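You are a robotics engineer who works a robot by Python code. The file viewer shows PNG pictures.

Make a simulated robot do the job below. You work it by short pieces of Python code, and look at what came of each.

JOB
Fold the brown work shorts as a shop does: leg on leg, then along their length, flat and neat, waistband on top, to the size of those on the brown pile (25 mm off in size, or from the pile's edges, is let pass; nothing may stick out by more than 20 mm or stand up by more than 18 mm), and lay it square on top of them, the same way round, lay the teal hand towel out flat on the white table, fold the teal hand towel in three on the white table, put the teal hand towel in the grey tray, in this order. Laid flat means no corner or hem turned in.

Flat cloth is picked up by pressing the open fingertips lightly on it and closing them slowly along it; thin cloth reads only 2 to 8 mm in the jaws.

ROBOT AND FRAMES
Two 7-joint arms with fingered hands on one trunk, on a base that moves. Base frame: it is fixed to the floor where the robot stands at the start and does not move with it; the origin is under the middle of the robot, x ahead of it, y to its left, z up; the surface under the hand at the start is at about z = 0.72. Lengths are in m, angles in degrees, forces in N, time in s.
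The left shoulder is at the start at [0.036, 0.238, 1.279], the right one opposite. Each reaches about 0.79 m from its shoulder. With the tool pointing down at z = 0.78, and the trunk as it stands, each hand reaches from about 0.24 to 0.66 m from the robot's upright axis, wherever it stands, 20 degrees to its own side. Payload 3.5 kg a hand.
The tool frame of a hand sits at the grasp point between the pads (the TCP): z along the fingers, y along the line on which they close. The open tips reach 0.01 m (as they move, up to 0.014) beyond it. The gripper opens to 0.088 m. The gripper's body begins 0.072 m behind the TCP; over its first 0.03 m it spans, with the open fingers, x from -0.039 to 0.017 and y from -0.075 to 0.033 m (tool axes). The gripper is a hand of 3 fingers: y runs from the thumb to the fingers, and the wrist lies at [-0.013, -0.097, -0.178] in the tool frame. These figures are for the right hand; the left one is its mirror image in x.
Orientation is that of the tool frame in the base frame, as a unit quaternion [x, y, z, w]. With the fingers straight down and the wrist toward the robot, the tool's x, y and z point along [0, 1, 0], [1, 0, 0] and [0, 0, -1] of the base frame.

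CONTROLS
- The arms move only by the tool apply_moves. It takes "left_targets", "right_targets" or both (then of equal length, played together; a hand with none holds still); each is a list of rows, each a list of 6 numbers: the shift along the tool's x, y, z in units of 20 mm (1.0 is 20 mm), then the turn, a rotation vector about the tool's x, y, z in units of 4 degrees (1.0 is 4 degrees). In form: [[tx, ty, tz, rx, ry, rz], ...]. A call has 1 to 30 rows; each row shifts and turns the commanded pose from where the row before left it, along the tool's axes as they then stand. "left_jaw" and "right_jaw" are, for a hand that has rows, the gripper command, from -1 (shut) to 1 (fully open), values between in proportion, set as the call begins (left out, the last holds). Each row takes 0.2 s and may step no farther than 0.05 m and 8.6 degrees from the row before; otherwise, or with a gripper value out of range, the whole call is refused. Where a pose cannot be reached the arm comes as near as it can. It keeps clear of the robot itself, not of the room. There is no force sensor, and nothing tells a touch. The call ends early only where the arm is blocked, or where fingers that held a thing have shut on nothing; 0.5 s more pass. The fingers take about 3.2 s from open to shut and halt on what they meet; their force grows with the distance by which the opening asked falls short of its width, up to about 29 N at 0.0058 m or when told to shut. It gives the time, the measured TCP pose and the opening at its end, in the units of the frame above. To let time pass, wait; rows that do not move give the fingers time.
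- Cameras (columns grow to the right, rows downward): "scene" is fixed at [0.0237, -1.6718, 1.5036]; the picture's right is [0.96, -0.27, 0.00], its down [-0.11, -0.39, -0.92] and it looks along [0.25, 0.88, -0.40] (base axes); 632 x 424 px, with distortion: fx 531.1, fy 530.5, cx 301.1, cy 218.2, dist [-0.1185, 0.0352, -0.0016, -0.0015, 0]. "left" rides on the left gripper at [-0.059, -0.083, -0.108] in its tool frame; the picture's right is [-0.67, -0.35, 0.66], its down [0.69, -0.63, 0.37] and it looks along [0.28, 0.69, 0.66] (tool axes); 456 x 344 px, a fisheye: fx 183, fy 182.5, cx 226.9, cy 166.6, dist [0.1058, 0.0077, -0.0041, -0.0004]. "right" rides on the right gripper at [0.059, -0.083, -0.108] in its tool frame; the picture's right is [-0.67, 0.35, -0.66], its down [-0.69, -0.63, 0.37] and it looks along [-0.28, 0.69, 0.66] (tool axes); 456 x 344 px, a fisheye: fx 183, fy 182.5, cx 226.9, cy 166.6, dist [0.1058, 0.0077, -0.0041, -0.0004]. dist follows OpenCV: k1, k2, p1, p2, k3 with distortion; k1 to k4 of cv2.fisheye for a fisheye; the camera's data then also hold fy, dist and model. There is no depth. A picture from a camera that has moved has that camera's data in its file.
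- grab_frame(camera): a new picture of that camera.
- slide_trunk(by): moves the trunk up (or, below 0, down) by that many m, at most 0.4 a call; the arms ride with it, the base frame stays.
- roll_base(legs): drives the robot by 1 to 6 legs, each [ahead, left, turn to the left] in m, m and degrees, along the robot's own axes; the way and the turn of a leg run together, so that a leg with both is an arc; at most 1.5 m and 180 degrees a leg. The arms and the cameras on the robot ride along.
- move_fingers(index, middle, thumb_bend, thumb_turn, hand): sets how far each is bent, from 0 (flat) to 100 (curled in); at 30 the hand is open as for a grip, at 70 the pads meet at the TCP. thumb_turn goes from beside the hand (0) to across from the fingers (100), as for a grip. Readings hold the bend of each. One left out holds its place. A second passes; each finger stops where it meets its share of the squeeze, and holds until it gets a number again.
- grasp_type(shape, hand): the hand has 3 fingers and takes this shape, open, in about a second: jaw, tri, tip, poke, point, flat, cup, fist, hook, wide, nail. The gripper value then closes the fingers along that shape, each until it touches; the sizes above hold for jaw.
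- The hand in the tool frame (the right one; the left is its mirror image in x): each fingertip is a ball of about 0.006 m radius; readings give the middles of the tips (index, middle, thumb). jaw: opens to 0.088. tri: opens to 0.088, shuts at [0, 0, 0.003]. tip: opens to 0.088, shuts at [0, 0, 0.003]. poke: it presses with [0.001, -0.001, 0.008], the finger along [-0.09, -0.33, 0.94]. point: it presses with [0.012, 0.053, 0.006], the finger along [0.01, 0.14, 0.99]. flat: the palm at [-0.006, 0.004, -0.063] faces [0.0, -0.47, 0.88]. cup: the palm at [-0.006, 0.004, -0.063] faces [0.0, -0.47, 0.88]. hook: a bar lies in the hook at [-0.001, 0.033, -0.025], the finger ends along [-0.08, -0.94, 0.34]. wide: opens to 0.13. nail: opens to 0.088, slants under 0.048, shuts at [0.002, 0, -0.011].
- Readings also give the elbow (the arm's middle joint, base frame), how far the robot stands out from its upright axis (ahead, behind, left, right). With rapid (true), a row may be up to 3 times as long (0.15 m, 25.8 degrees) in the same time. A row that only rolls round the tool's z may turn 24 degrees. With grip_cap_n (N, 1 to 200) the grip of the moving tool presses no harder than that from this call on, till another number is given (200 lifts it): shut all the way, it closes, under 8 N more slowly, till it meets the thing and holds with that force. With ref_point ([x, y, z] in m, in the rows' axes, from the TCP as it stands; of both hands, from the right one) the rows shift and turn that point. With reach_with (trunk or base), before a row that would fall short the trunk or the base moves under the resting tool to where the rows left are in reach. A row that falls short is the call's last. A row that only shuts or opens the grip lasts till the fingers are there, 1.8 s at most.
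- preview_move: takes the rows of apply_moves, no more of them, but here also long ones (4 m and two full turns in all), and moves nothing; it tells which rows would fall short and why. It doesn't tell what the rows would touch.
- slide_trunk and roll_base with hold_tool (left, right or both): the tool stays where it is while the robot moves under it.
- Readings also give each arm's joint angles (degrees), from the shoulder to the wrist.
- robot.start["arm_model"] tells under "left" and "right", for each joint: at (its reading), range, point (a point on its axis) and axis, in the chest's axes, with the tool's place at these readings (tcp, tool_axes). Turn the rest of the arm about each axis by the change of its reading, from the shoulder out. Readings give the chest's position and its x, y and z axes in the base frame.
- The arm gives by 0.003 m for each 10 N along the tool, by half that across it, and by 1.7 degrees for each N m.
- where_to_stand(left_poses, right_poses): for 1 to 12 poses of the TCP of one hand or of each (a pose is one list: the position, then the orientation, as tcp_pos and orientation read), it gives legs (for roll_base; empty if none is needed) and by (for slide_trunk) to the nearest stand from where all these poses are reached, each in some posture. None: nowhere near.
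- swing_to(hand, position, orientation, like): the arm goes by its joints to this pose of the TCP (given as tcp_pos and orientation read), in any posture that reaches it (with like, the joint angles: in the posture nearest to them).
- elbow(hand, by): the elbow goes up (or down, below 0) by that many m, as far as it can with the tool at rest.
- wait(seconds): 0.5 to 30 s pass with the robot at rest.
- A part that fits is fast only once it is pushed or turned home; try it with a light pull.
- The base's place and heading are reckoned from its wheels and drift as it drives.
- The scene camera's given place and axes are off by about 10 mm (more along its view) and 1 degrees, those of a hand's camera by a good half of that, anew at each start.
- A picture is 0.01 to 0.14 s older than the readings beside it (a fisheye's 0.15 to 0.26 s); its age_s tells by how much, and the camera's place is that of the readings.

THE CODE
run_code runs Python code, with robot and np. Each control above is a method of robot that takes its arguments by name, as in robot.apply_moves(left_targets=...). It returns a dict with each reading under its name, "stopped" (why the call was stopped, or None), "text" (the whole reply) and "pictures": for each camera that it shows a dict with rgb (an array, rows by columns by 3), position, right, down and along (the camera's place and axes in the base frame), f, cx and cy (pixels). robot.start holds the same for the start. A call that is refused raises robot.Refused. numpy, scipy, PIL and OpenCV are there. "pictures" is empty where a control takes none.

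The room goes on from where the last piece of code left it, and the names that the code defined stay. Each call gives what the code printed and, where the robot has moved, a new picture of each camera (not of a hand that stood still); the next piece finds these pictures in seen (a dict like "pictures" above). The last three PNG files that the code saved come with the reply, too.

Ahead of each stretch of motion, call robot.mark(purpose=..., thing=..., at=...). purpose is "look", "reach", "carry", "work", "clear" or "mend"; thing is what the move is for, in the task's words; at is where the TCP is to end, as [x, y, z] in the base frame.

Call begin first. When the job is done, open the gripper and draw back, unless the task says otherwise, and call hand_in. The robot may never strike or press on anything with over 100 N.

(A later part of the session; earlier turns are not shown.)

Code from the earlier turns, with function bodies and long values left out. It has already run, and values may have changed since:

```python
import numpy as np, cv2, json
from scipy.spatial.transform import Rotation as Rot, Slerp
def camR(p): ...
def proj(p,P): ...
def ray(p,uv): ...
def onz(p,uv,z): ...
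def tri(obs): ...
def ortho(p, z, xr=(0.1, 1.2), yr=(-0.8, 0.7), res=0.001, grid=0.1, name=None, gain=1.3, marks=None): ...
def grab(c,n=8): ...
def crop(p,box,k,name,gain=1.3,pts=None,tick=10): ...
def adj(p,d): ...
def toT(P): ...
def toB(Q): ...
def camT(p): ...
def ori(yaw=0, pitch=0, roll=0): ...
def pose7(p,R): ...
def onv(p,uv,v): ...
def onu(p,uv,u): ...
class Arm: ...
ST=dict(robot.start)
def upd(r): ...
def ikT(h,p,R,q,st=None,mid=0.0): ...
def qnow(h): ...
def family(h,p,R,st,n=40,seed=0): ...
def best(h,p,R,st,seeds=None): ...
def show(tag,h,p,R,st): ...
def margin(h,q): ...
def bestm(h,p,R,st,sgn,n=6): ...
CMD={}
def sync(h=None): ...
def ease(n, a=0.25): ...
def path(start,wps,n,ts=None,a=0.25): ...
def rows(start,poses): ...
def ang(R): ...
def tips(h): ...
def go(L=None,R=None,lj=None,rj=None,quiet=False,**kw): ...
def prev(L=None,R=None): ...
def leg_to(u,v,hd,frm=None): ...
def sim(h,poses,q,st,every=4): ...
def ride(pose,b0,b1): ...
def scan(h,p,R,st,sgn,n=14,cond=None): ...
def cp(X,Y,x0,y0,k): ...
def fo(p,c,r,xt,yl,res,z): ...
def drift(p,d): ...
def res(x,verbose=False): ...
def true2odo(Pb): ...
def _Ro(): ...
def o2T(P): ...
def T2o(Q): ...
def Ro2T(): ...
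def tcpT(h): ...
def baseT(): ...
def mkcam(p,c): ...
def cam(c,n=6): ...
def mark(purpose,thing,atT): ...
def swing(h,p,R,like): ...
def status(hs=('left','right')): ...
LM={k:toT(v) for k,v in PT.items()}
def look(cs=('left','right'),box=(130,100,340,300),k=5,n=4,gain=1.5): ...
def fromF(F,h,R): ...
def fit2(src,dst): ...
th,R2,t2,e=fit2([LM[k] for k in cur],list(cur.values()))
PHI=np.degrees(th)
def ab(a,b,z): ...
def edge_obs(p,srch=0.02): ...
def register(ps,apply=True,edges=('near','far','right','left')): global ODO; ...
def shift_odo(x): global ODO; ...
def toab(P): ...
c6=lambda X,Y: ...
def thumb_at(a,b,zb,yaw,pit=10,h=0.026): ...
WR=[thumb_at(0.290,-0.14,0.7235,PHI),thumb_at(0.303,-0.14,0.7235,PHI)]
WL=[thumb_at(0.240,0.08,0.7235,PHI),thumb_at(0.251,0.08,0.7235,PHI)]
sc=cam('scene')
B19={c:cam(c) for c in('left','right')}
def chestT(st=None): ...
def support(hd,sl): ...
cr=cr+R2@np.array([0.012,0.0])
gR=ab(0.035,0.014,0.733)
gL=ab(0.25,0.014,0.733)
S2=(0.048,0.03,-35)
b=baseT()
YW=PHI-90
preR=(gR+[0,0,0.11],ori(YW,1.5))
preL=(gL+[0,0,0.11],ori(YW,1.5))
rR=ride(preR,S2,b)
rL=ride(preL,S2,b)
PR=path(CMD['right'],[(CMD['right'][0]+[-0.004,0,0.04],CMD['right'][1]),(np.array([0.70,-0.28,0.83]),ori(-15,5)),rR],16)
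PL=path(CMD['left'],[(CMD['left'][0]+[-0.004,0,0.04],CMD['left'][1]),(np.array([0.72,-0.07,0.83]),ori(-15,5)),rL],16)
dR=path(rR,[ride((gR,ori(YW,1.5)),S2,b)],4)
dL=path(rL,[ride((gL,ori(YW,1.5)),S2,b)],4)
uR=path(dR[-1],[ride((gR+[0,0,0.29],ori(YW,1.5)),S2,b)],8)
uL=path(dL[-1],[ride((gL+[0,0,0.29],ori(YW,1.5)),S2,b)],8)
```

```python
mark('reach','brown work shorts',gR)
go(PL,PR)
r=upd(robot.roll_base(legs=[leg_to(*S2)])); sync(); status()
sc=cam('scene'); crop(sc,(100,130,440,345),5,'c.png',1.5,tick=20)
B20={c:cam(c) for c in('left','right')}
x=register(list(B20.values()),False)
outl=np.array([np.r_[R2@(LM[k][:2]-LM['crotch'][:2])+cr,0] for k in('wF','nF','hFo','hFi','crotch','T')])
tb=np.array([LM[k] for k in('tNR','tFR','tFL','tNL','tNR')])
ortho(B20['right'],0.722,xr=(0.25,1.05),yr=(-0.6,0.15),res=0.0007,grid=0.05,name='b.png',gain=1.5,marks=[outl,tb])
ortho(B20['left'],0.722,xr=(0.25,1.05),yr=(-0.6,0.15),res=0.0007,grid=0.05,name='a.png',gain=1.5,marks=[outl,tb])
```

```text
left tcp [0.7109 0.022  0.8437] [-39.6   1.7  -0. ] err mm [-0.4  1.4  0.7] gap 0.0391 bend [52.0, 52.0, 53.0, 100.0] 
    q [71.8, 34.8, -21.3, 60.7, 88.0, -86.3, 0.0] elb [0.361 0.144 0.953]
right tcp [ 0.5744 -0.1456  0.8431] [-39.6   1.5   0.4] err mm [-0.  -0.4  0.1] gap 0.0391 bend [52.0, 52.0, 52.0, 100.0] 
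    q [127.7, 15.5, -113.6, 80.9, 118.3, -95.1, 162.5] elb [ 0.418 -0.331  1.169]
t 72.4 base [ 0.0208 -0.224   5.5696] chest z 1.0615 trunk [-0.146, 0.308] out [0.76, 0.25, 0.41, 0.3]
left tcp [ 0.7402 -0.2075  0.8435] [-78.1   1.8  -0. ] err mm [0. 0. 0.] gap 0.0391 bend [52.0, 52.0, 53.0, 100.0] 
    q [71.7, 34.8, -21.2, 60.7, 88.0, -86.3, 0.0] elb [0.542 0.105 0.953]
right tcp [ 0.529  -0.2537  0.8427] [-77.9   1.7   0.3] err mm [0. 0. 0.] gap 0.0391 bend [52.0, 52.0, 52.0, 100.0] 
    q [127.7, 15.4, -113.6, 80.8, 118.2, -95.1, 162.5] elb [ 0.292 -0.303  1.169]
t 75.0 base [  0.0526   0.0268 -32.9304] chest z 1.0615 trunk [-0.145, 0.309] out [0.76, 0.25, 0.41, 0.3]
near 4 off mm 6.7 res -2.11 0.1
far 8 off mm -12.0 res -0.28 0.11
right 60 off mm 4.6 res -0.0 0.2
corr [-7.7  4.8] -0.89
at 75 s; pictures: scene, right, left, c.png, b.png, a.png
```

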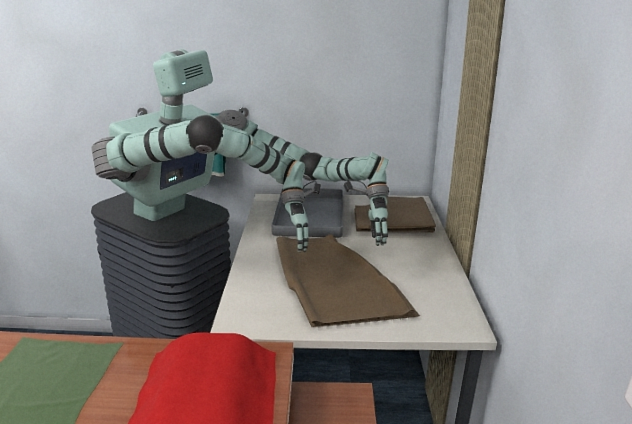

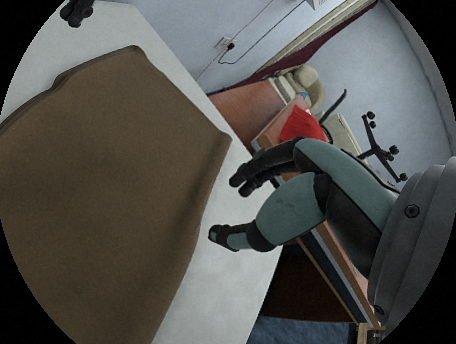

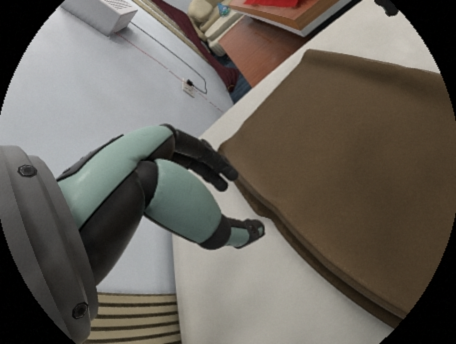

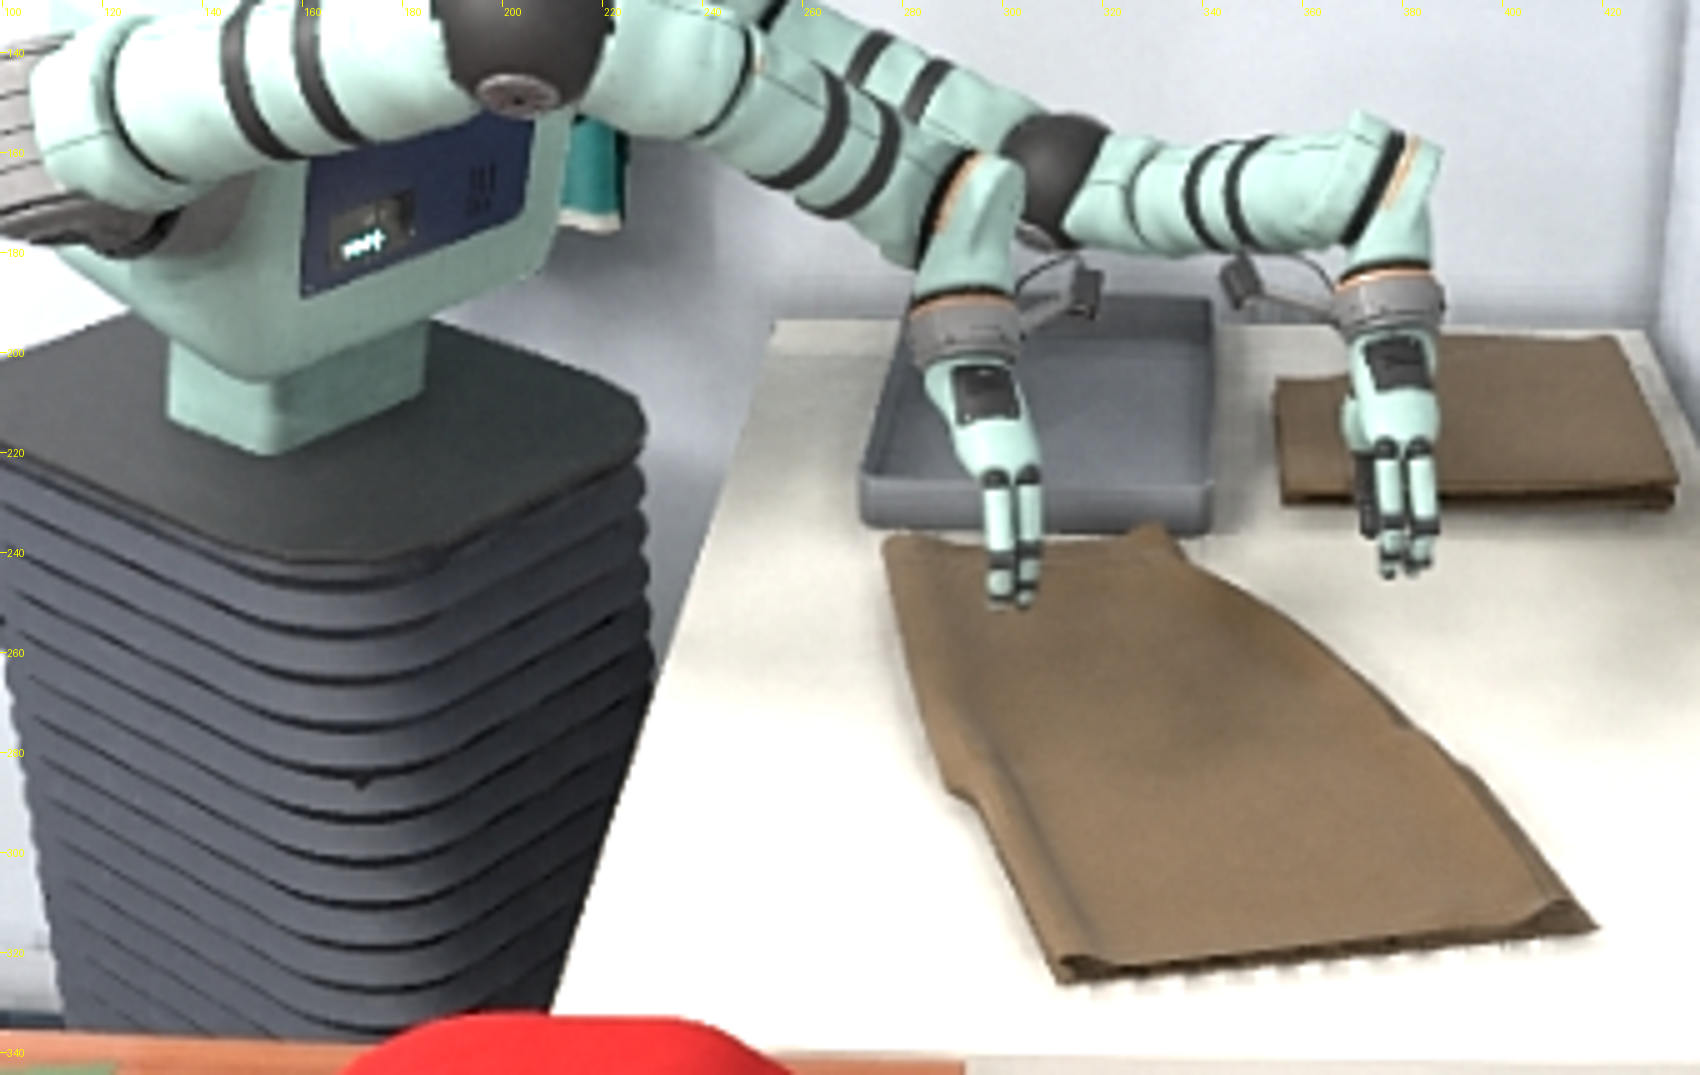

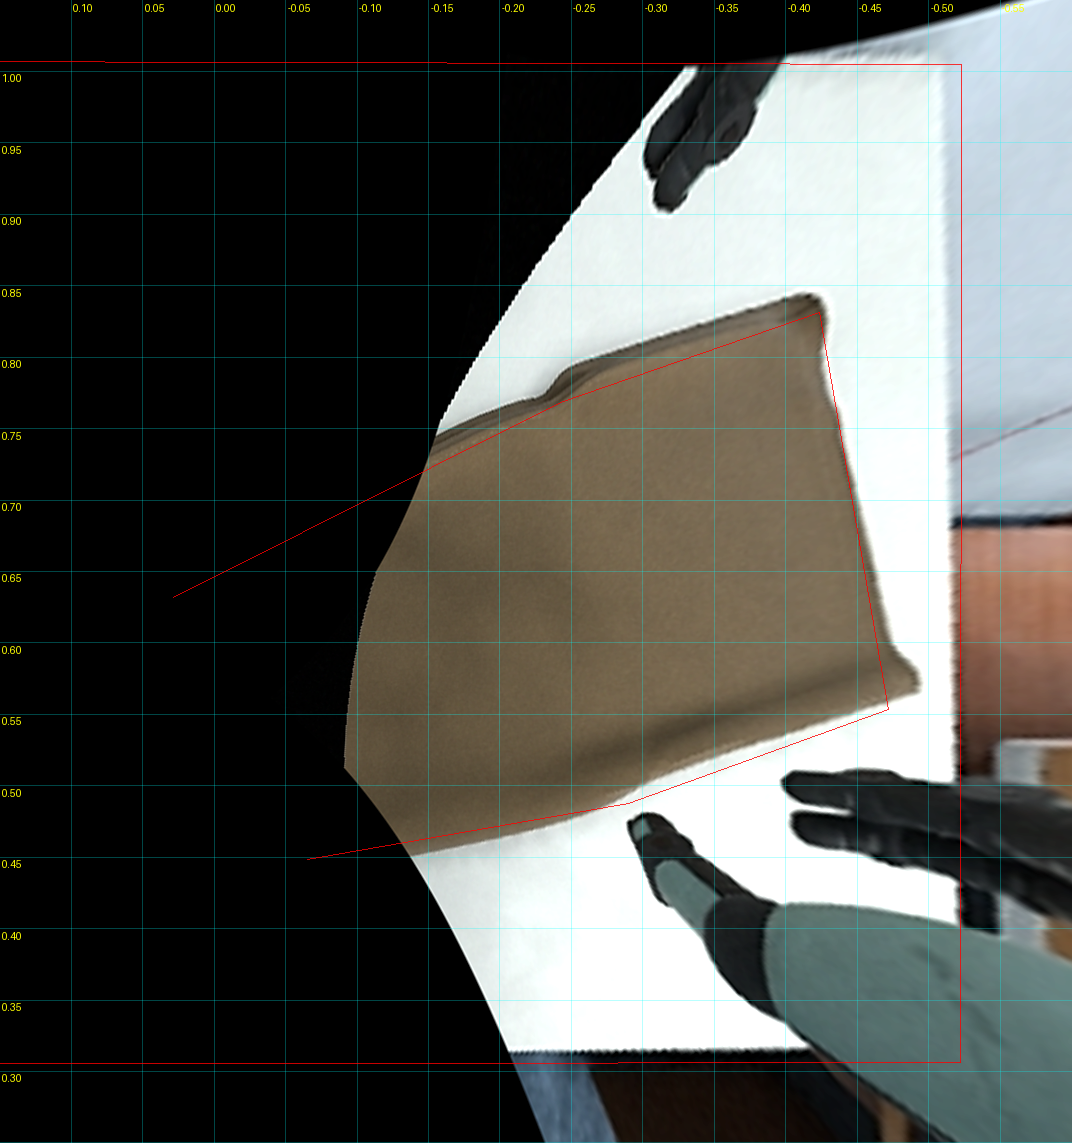

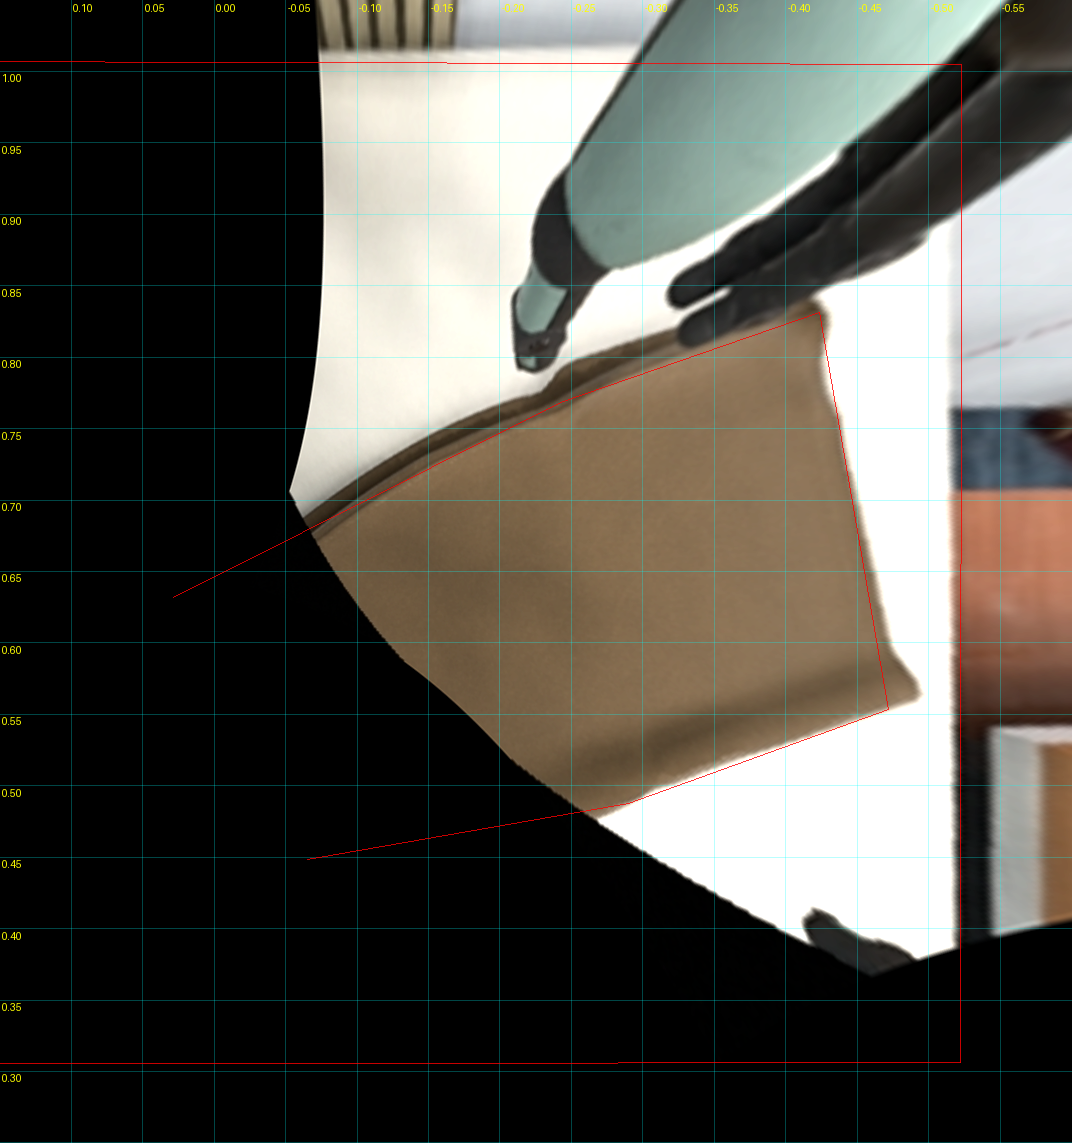

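```python
shift_odo(x*[0.85,1,1]); sync()
B20={c:mkcam(B20[c]['raw'],c) for c in B20}; register(list(B20.values()),False)
c5=lambda X,Y:cp(X,Y,100,130,5)
cur=dict(crotch=onz(sc,c5(948,787),0.725)[0],hFi=onz(sc,c5(1058,982),0.724)[0],hFo=onz(sc,c5(1600,928),0.73)[0])
th,R2n,t2n,e=fit2([LM[k] for k in cur],list(cur.values())); print(np.degrees(th),R2n@LM['crotch'][:2]+t2n,np.round(e*1e3),cr)
print(toab(onz(sc,[c5(885,539),c5(1000,545),c5(1060,543)],0.735)))
print('scene tips',proj(sc,tips('left')),proj(sc,tips('right')))
crop(sc,(265,225,425,332),10,'c.png',1.5,pts=np.r_[proj(sc,tips('left')),proj(sc,tips('right'))])
gR=ab(0.035,0.014,0.733); gL=ab(0.25,0.014,0.733)
tp=[ab(a,b_,0)[None] for a in(0.035,0.25) for b_ in(0.064,0.014,-0.036)]
ortho(B20['right'],0.73,xr=(0.4,0.9),yr=(-0.55,0.0),res=0.0005,grid=0.05,name='b.png',gain=1.7,marks=[outl]+tp)
ortho(B20['left'],0.73,xr=(0.4,0.9),yr=(-0.55,0.0),res=0.0005,grid=0.05,name='a.png',gain=1.7,marks=[outl]+tp)
```

```text
near 4 off mm -4.3 res -2.27 0.11
far 9 off mm -2.2 res -0.22 0.09
right 59 off mm -0.1 res -0.01 0.19
corr [-1.2  0.6] -0.05
9.472569339374632 [ 0.4896 -0.2877] [[ 0. -0.]
 [-1. -0.]
 [ 0.  0.]] [ 0.4877 -0.29  ]
[[-0.0058  0.3015  0.735 ]
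 [ 0.0682  0.2822  0.735 ]
 [ 0.1076  0.2797  0.735 ]]
scene tips [[375.9707 243.2851]
 [380.7679 243.3614]
 [372.8783 236.1657]] [[303.0444 249.5722]
 [297.8772 250.1169]
 [298.1844 241.2765]]
at 75 s; pictures: c.png, b.png, a.png
```

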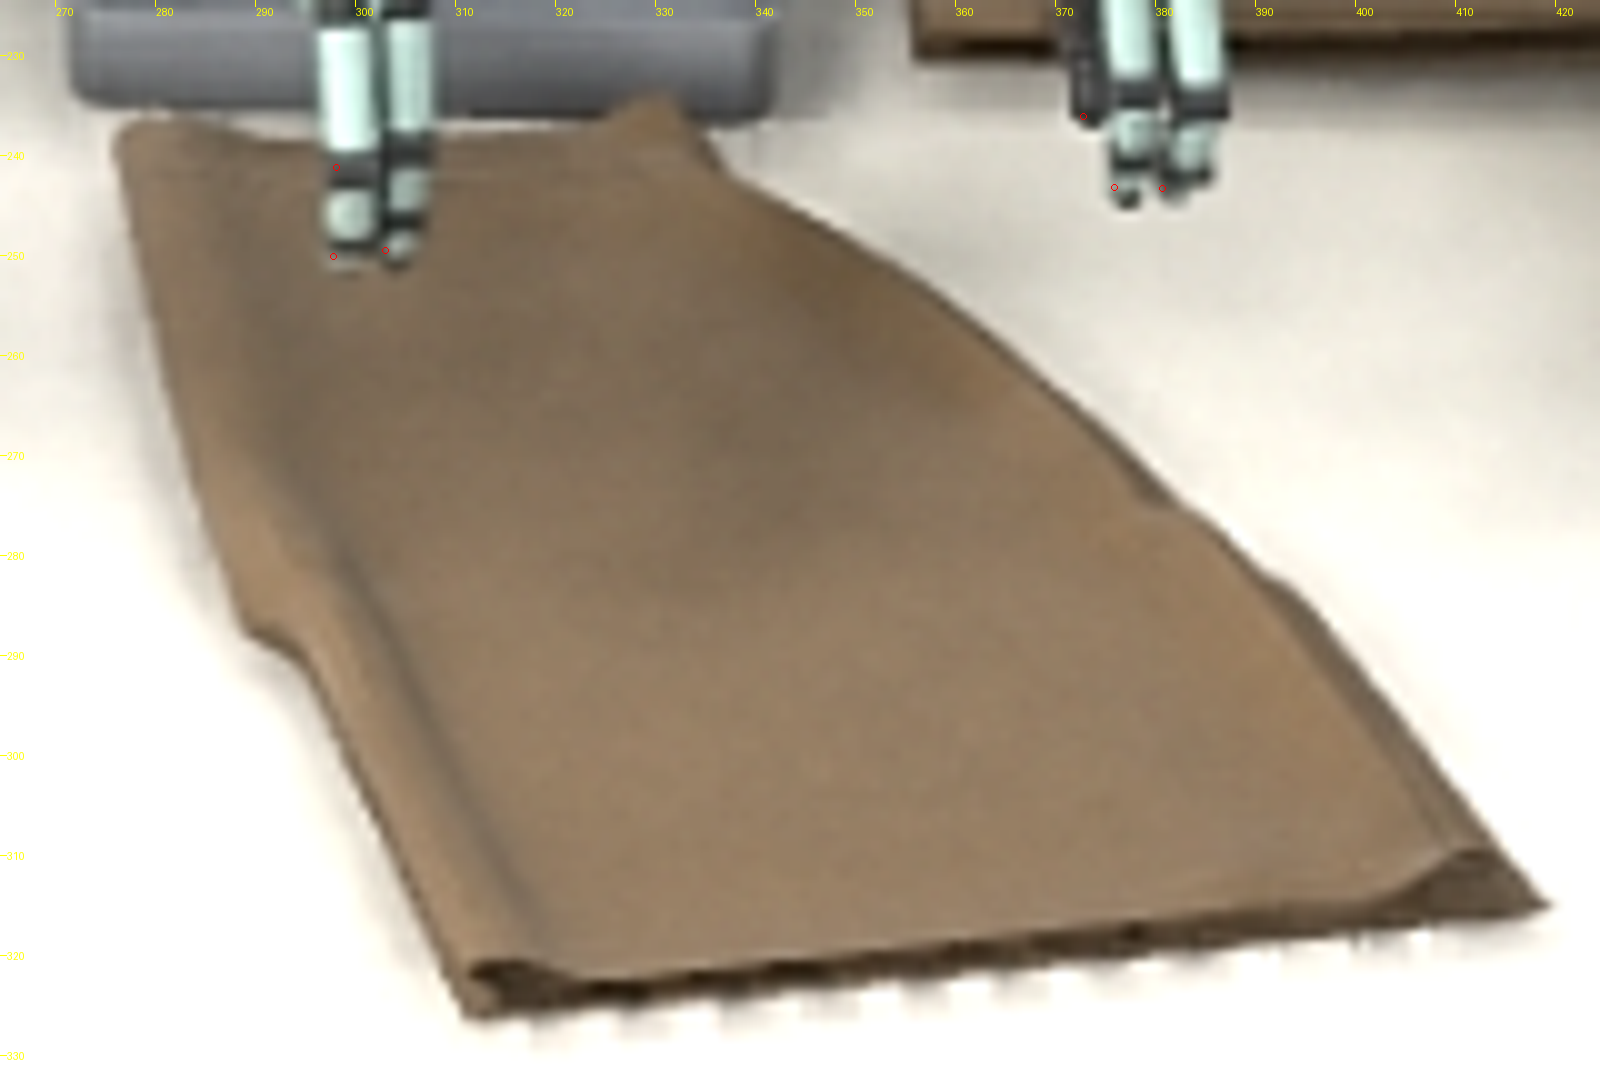

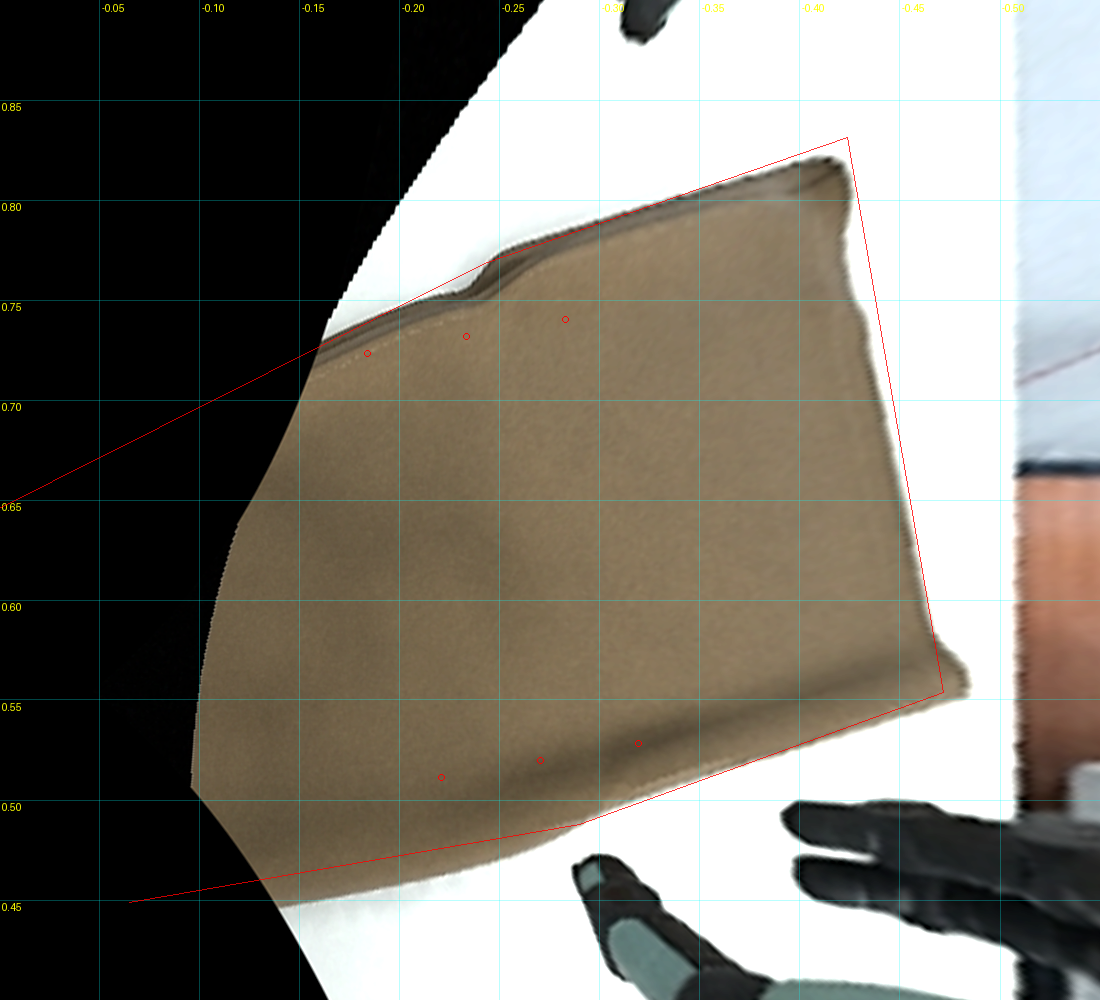

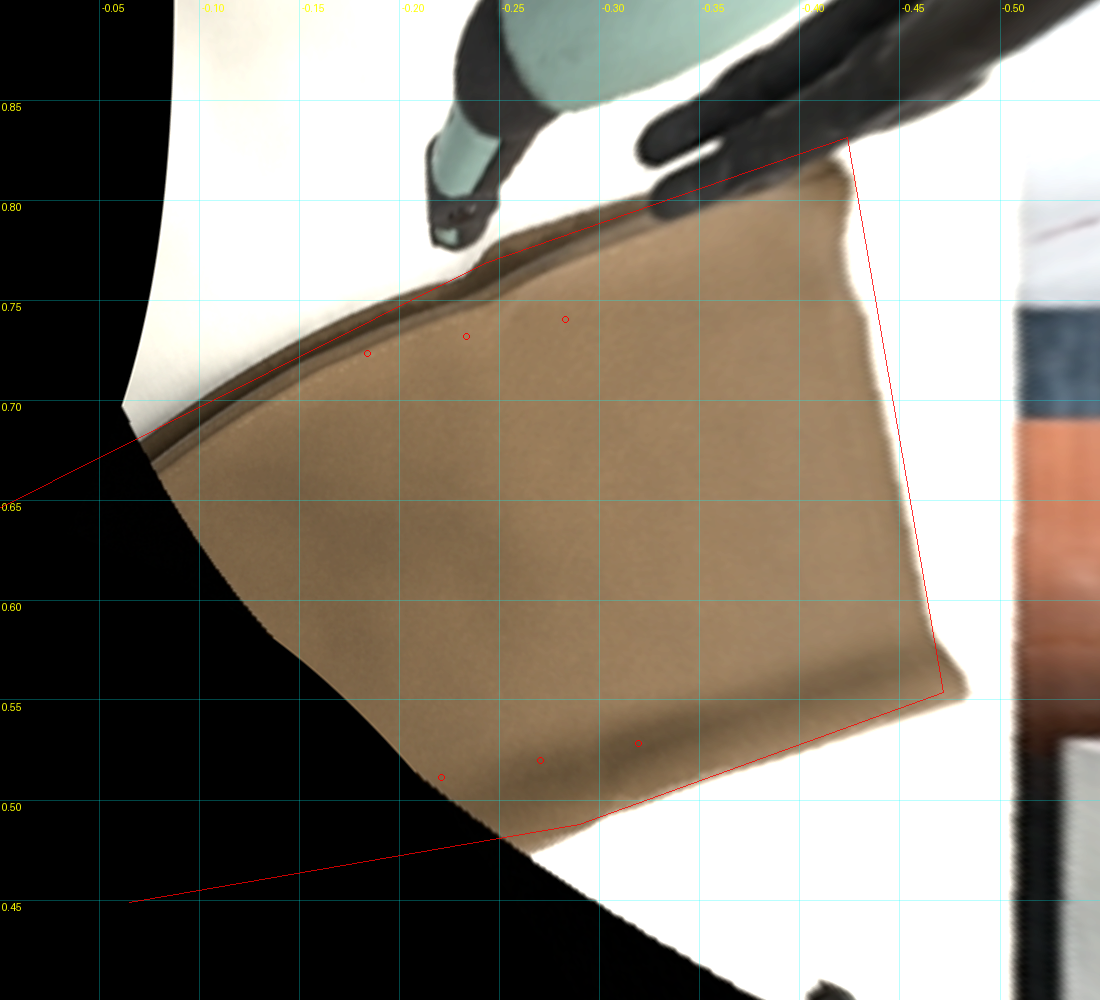

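```python
shift_odo([0.0035,0,0]); sync()
gR=ab(0.035,0.018,0.7305); gL=ab(0.243,0.018,0.7305); Rg=ori(YW,1)
mark('reach','brown work shorts',gR)
PR=path(CMD['right'],[(gR+[0,0,0.025],Rg),(gR,Rg)],10,[0.7,1]); PL=path(CMD['left'],[(gL+[0,0,0.025],Rg),(gL,Rg)],10,[0.7,1])
go(PL,PR,lj=0.85,rj=0.85); print(tips('left'),tips('right'))
mark('work','brown work shorts',gR)
go([CMD['left']]*10,[CMD['right']]*10,lj=-0.3,rj=-0.3); print(tips('left'),tips('right'))
sc=cam('scene'); crop(sc,(265,205,425,332),9,'c.png',1.5)
B21=look(box=(60,60,400,344),k=4,gain=1.9)
```

```text
left tcp [ 0.7236 -0.2312  0.7332] [-80.    1.    0.2] err mm [-0.5 -0.7  2.7] gap 0.079 bend [33.0, 33.0, 35.0, 98.0] 
    q [68.1, 26.5, -23.0, 47.3, 80.5, -71.3, -15.6] elb [0.516 0.077 0.919]
right tcp [ 0.5187 -0.2669  0.7327] [-80.3   1.   -0. ] err mm [-0.4 -0.7  2.2] gap 0.0802 bend [33.0, 33.0, 35.0, 98.0] 
    q [114.3, 8.7, -118.3, 71.7, 108.4, -88.6, 163.6] elb [ 0.299 -0.298  1.087]
t 77.5 base [  0.0495   0.0314 -33.823 ] chest z 1.0619 trunk [-0.145, 0.309] out [0.76, 0.25, 0.37, 0.31]
[[ 0.7266 -0.2774  0.7306]
 [ 0.7408 -0.2757  0.7314]
 [ 0.7151 -0.184   0.73  ]] [[ 0.5311 -0.3102  0.73  ]
 [ 0.5175 -0.3152  0.7314]
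 [ 0.5108 -0.2196  0.7295]]
left tcp [ 0.7234 -0.2323  0.734 ] [-80.    1.    0.1] err mm [-0.7 -1.8  3.5] gap 0.0113 bend [67.0, 66.0, 63.0, 100.0] 
    q [68.2, 26.4, -22.9, 47.2, 80.7, -71.5, -15.6] elb [0.516 0.076 0.919]
right tcp [ 0.5189 -0.2676  0.733 ] [-80.3   1.    0.1] err mm [-0.3 -1.4  2.5] gap 0.0155 bend [64.0, 63.0, 63.0, 100.0] 
    q [114.4, 8.8, -118.3, 71.8, 108.4, -88.6, 163.7] elb [ 0.298 -0.298  1.087]
t 81.1 base [  0.0495   0.0314 -33.823 ] chest z 1.0617 trunk [-0.145, 0.309] out [0.75, 0.25, 0.37, 0.31]
[[ 0.7198 -0.2418  0.7304]
 [ 0.7333 -0.2406  0.7307]
 [ 0.7204 -0.2204  0.7317]] [[ 0.5266 -0.2795  0.7304]
 [ 0.5119 -0.2831  0.7303]
 [ 0.5174 -0.2575  0.7301]]
at 82 s; pictures: scene, right, left, c.png, left.png, right.png
```

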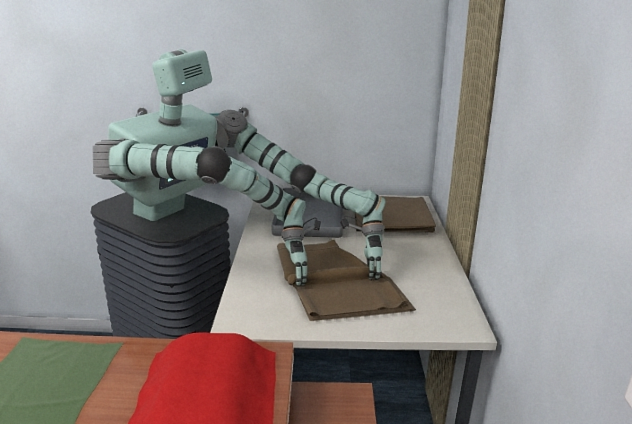

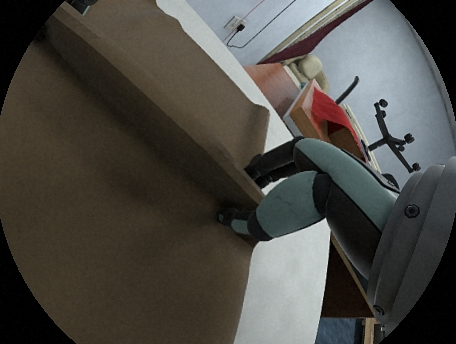

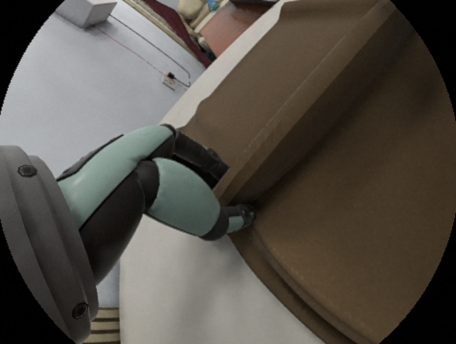

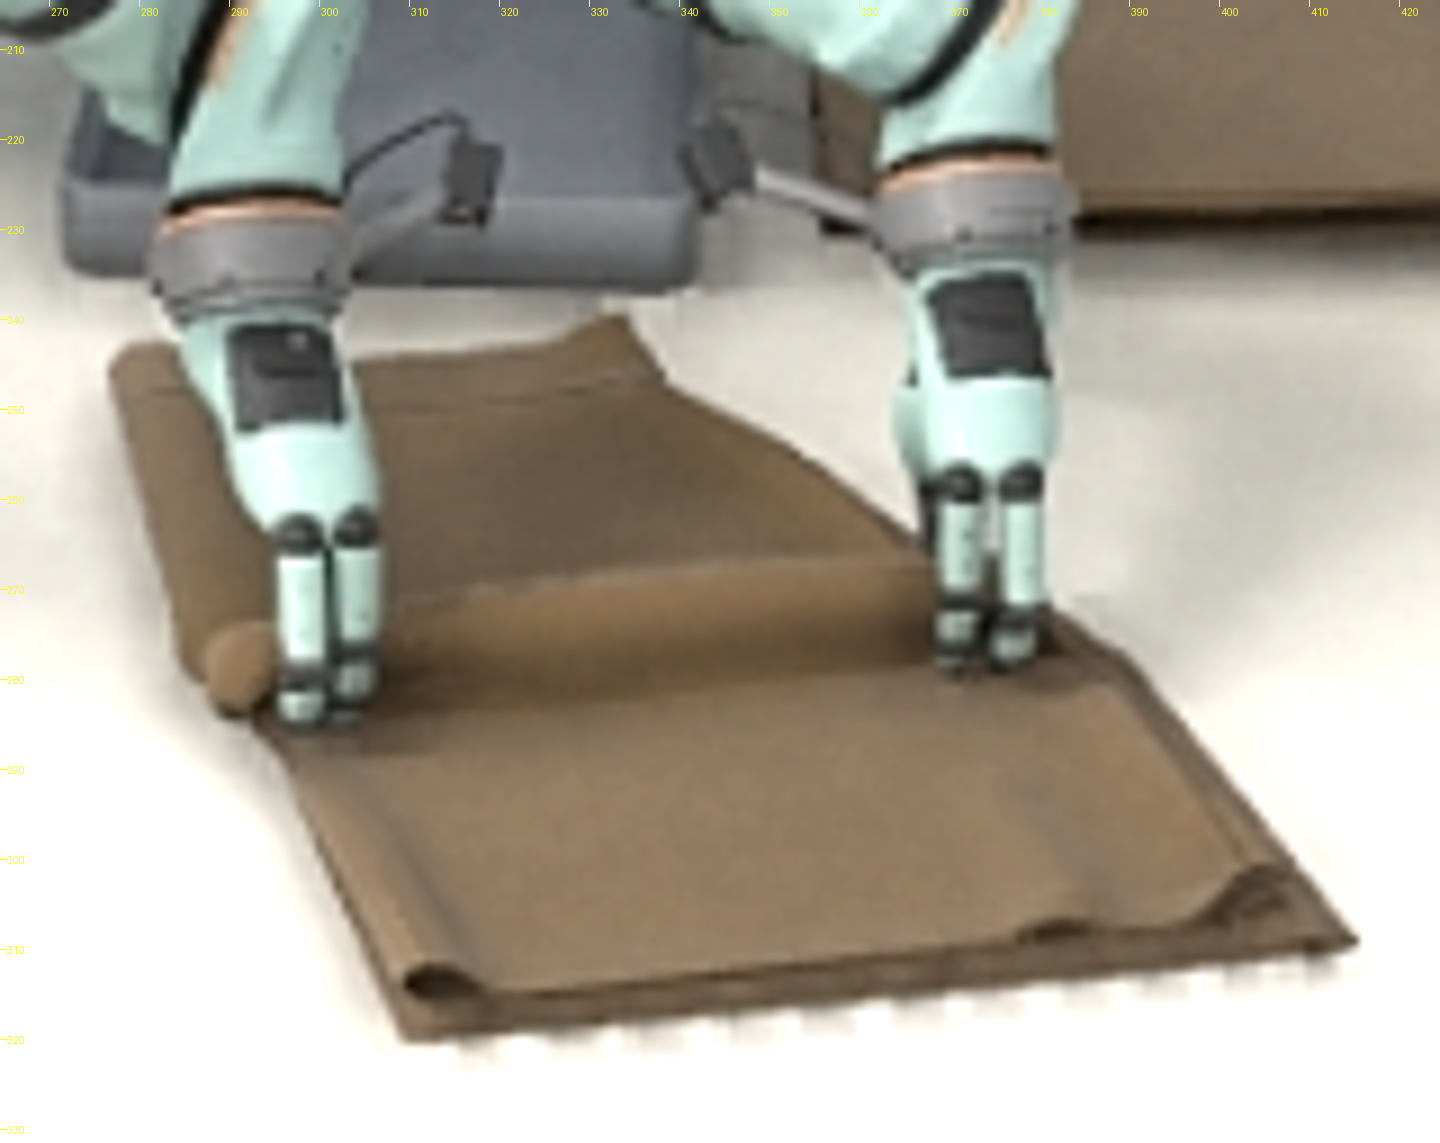

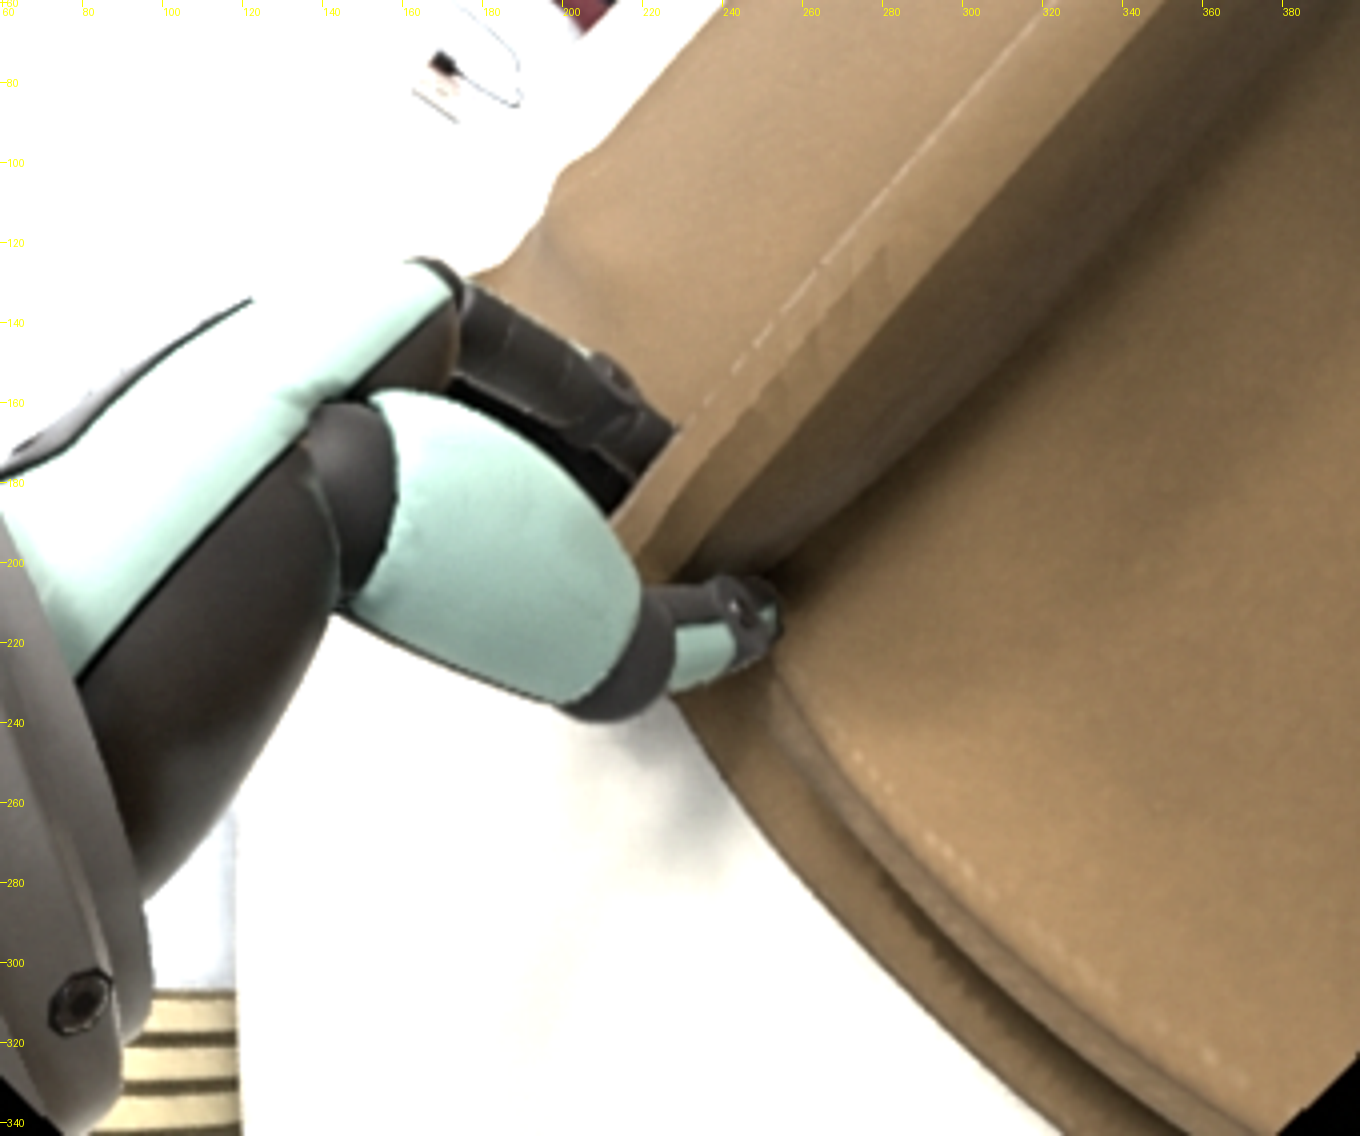

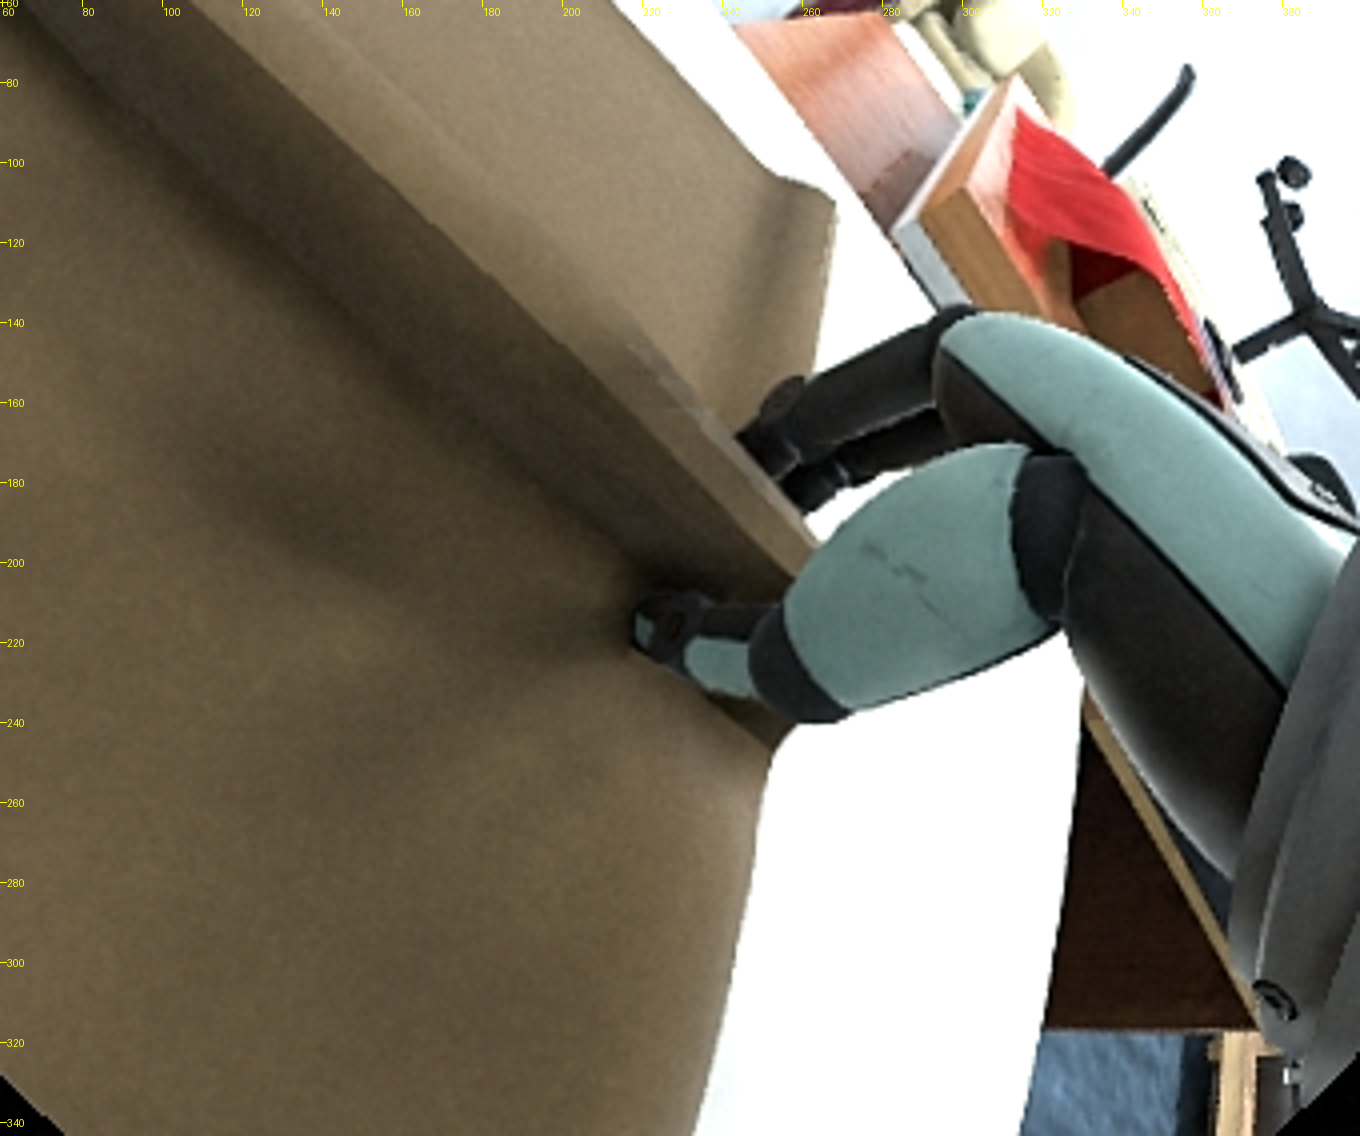

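```python
go([CMD['left']]*4,[CMD['right']]*4,lj=-1,rj=-1); print(ST['left_fingertips'],ST['right_fingertips'])
mark('work','brown work shorts',gR+[0,0,0.09])
PR=path(CMD['right'],[(gR+[0,0,0.09],Rg)],8); PL=path(CMD['left'],[(gL+[0,0,0.09],Rg)],8)
go(PL,PR)
sc=cam('scene'); crop(sc,(265,195,425,332),9,'c.png',1.5)
B22=look(box=(60,60,400,344),k=4,gain=1.9)
```

```text
left tcp [ 0.723  -0.2318  0.734 ] [-80.    0.9   0.1] err mm [-1.  -1.3  3.5] gap 0.0032 bend [70.0, 70.0, 66.0, 100.0] 
    q [68.2, 26.5, -22.9, 47.2, 80.8, -71.6, -15.5] elb [0.516 0.077 0.919]
right tcp [ 0.5193 -0.2675  0.7331] [-80.3   1.    0.2] err mm [ 0.2 -1.3  2.6] gap 0.0086 bend [67.0, 67.0, 67.0, 100.0] 
    q [114.4, 8.7, -118.3, 71.8, 108.2, -88.6, 163.6] elb [ 0.298 -0.298  1.087]
t 83.7 base [  0.0495   0.0314 -33.823 ] chest z 1.0617 trunk [-0.145, 0.309] out [0.75, 0.25, 0.37, 0.31]
[[-0.0049, 0.0056, 0.0035], [0.0128, 0.0052, 0.0016], [-0.0002, -0.0093, 0.0018]] [[0.0037, 0.0091, 0.0035], [-0.0102, 0.0105, 0.0024], [-0.0001, -0.0055, 0.0]]
left tcp [ 0.7236 -0.2324  0.8202] [-80.    0.8   0.1] err mm [-0.4 -1.9 -0.3] gap 0.0 bend [69.0, 70.0, 68.0, 100.0] 
    q [72.0, 31.2, -22.2, 57.4, 85.1, -83.9, -2.4] elb [0.533 0.086 0.946]
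right tcp [ 0.5192 -0.2666  0.82  ] [-80.3   0.8   0.1] err mm [ 0.  -0.4 -0.5] gap 0.0082 bend [67.0, 68.0, 67.0, 100.0] 
    q [124.7, 15.3, -114.5, 79.8, 116.6, -93.9, 162.9] elb [ 0.286 -0.308  1.153]
t 86.5 base [  0.0495   0.0314 -33.823 ] chest z 1.0615 trunk [-0.145, 0.309] out [0.75, 0.25, 0.39, 0.3]
at 86 s; pictures: scene, right, left, c.png, left.png, right.png
```

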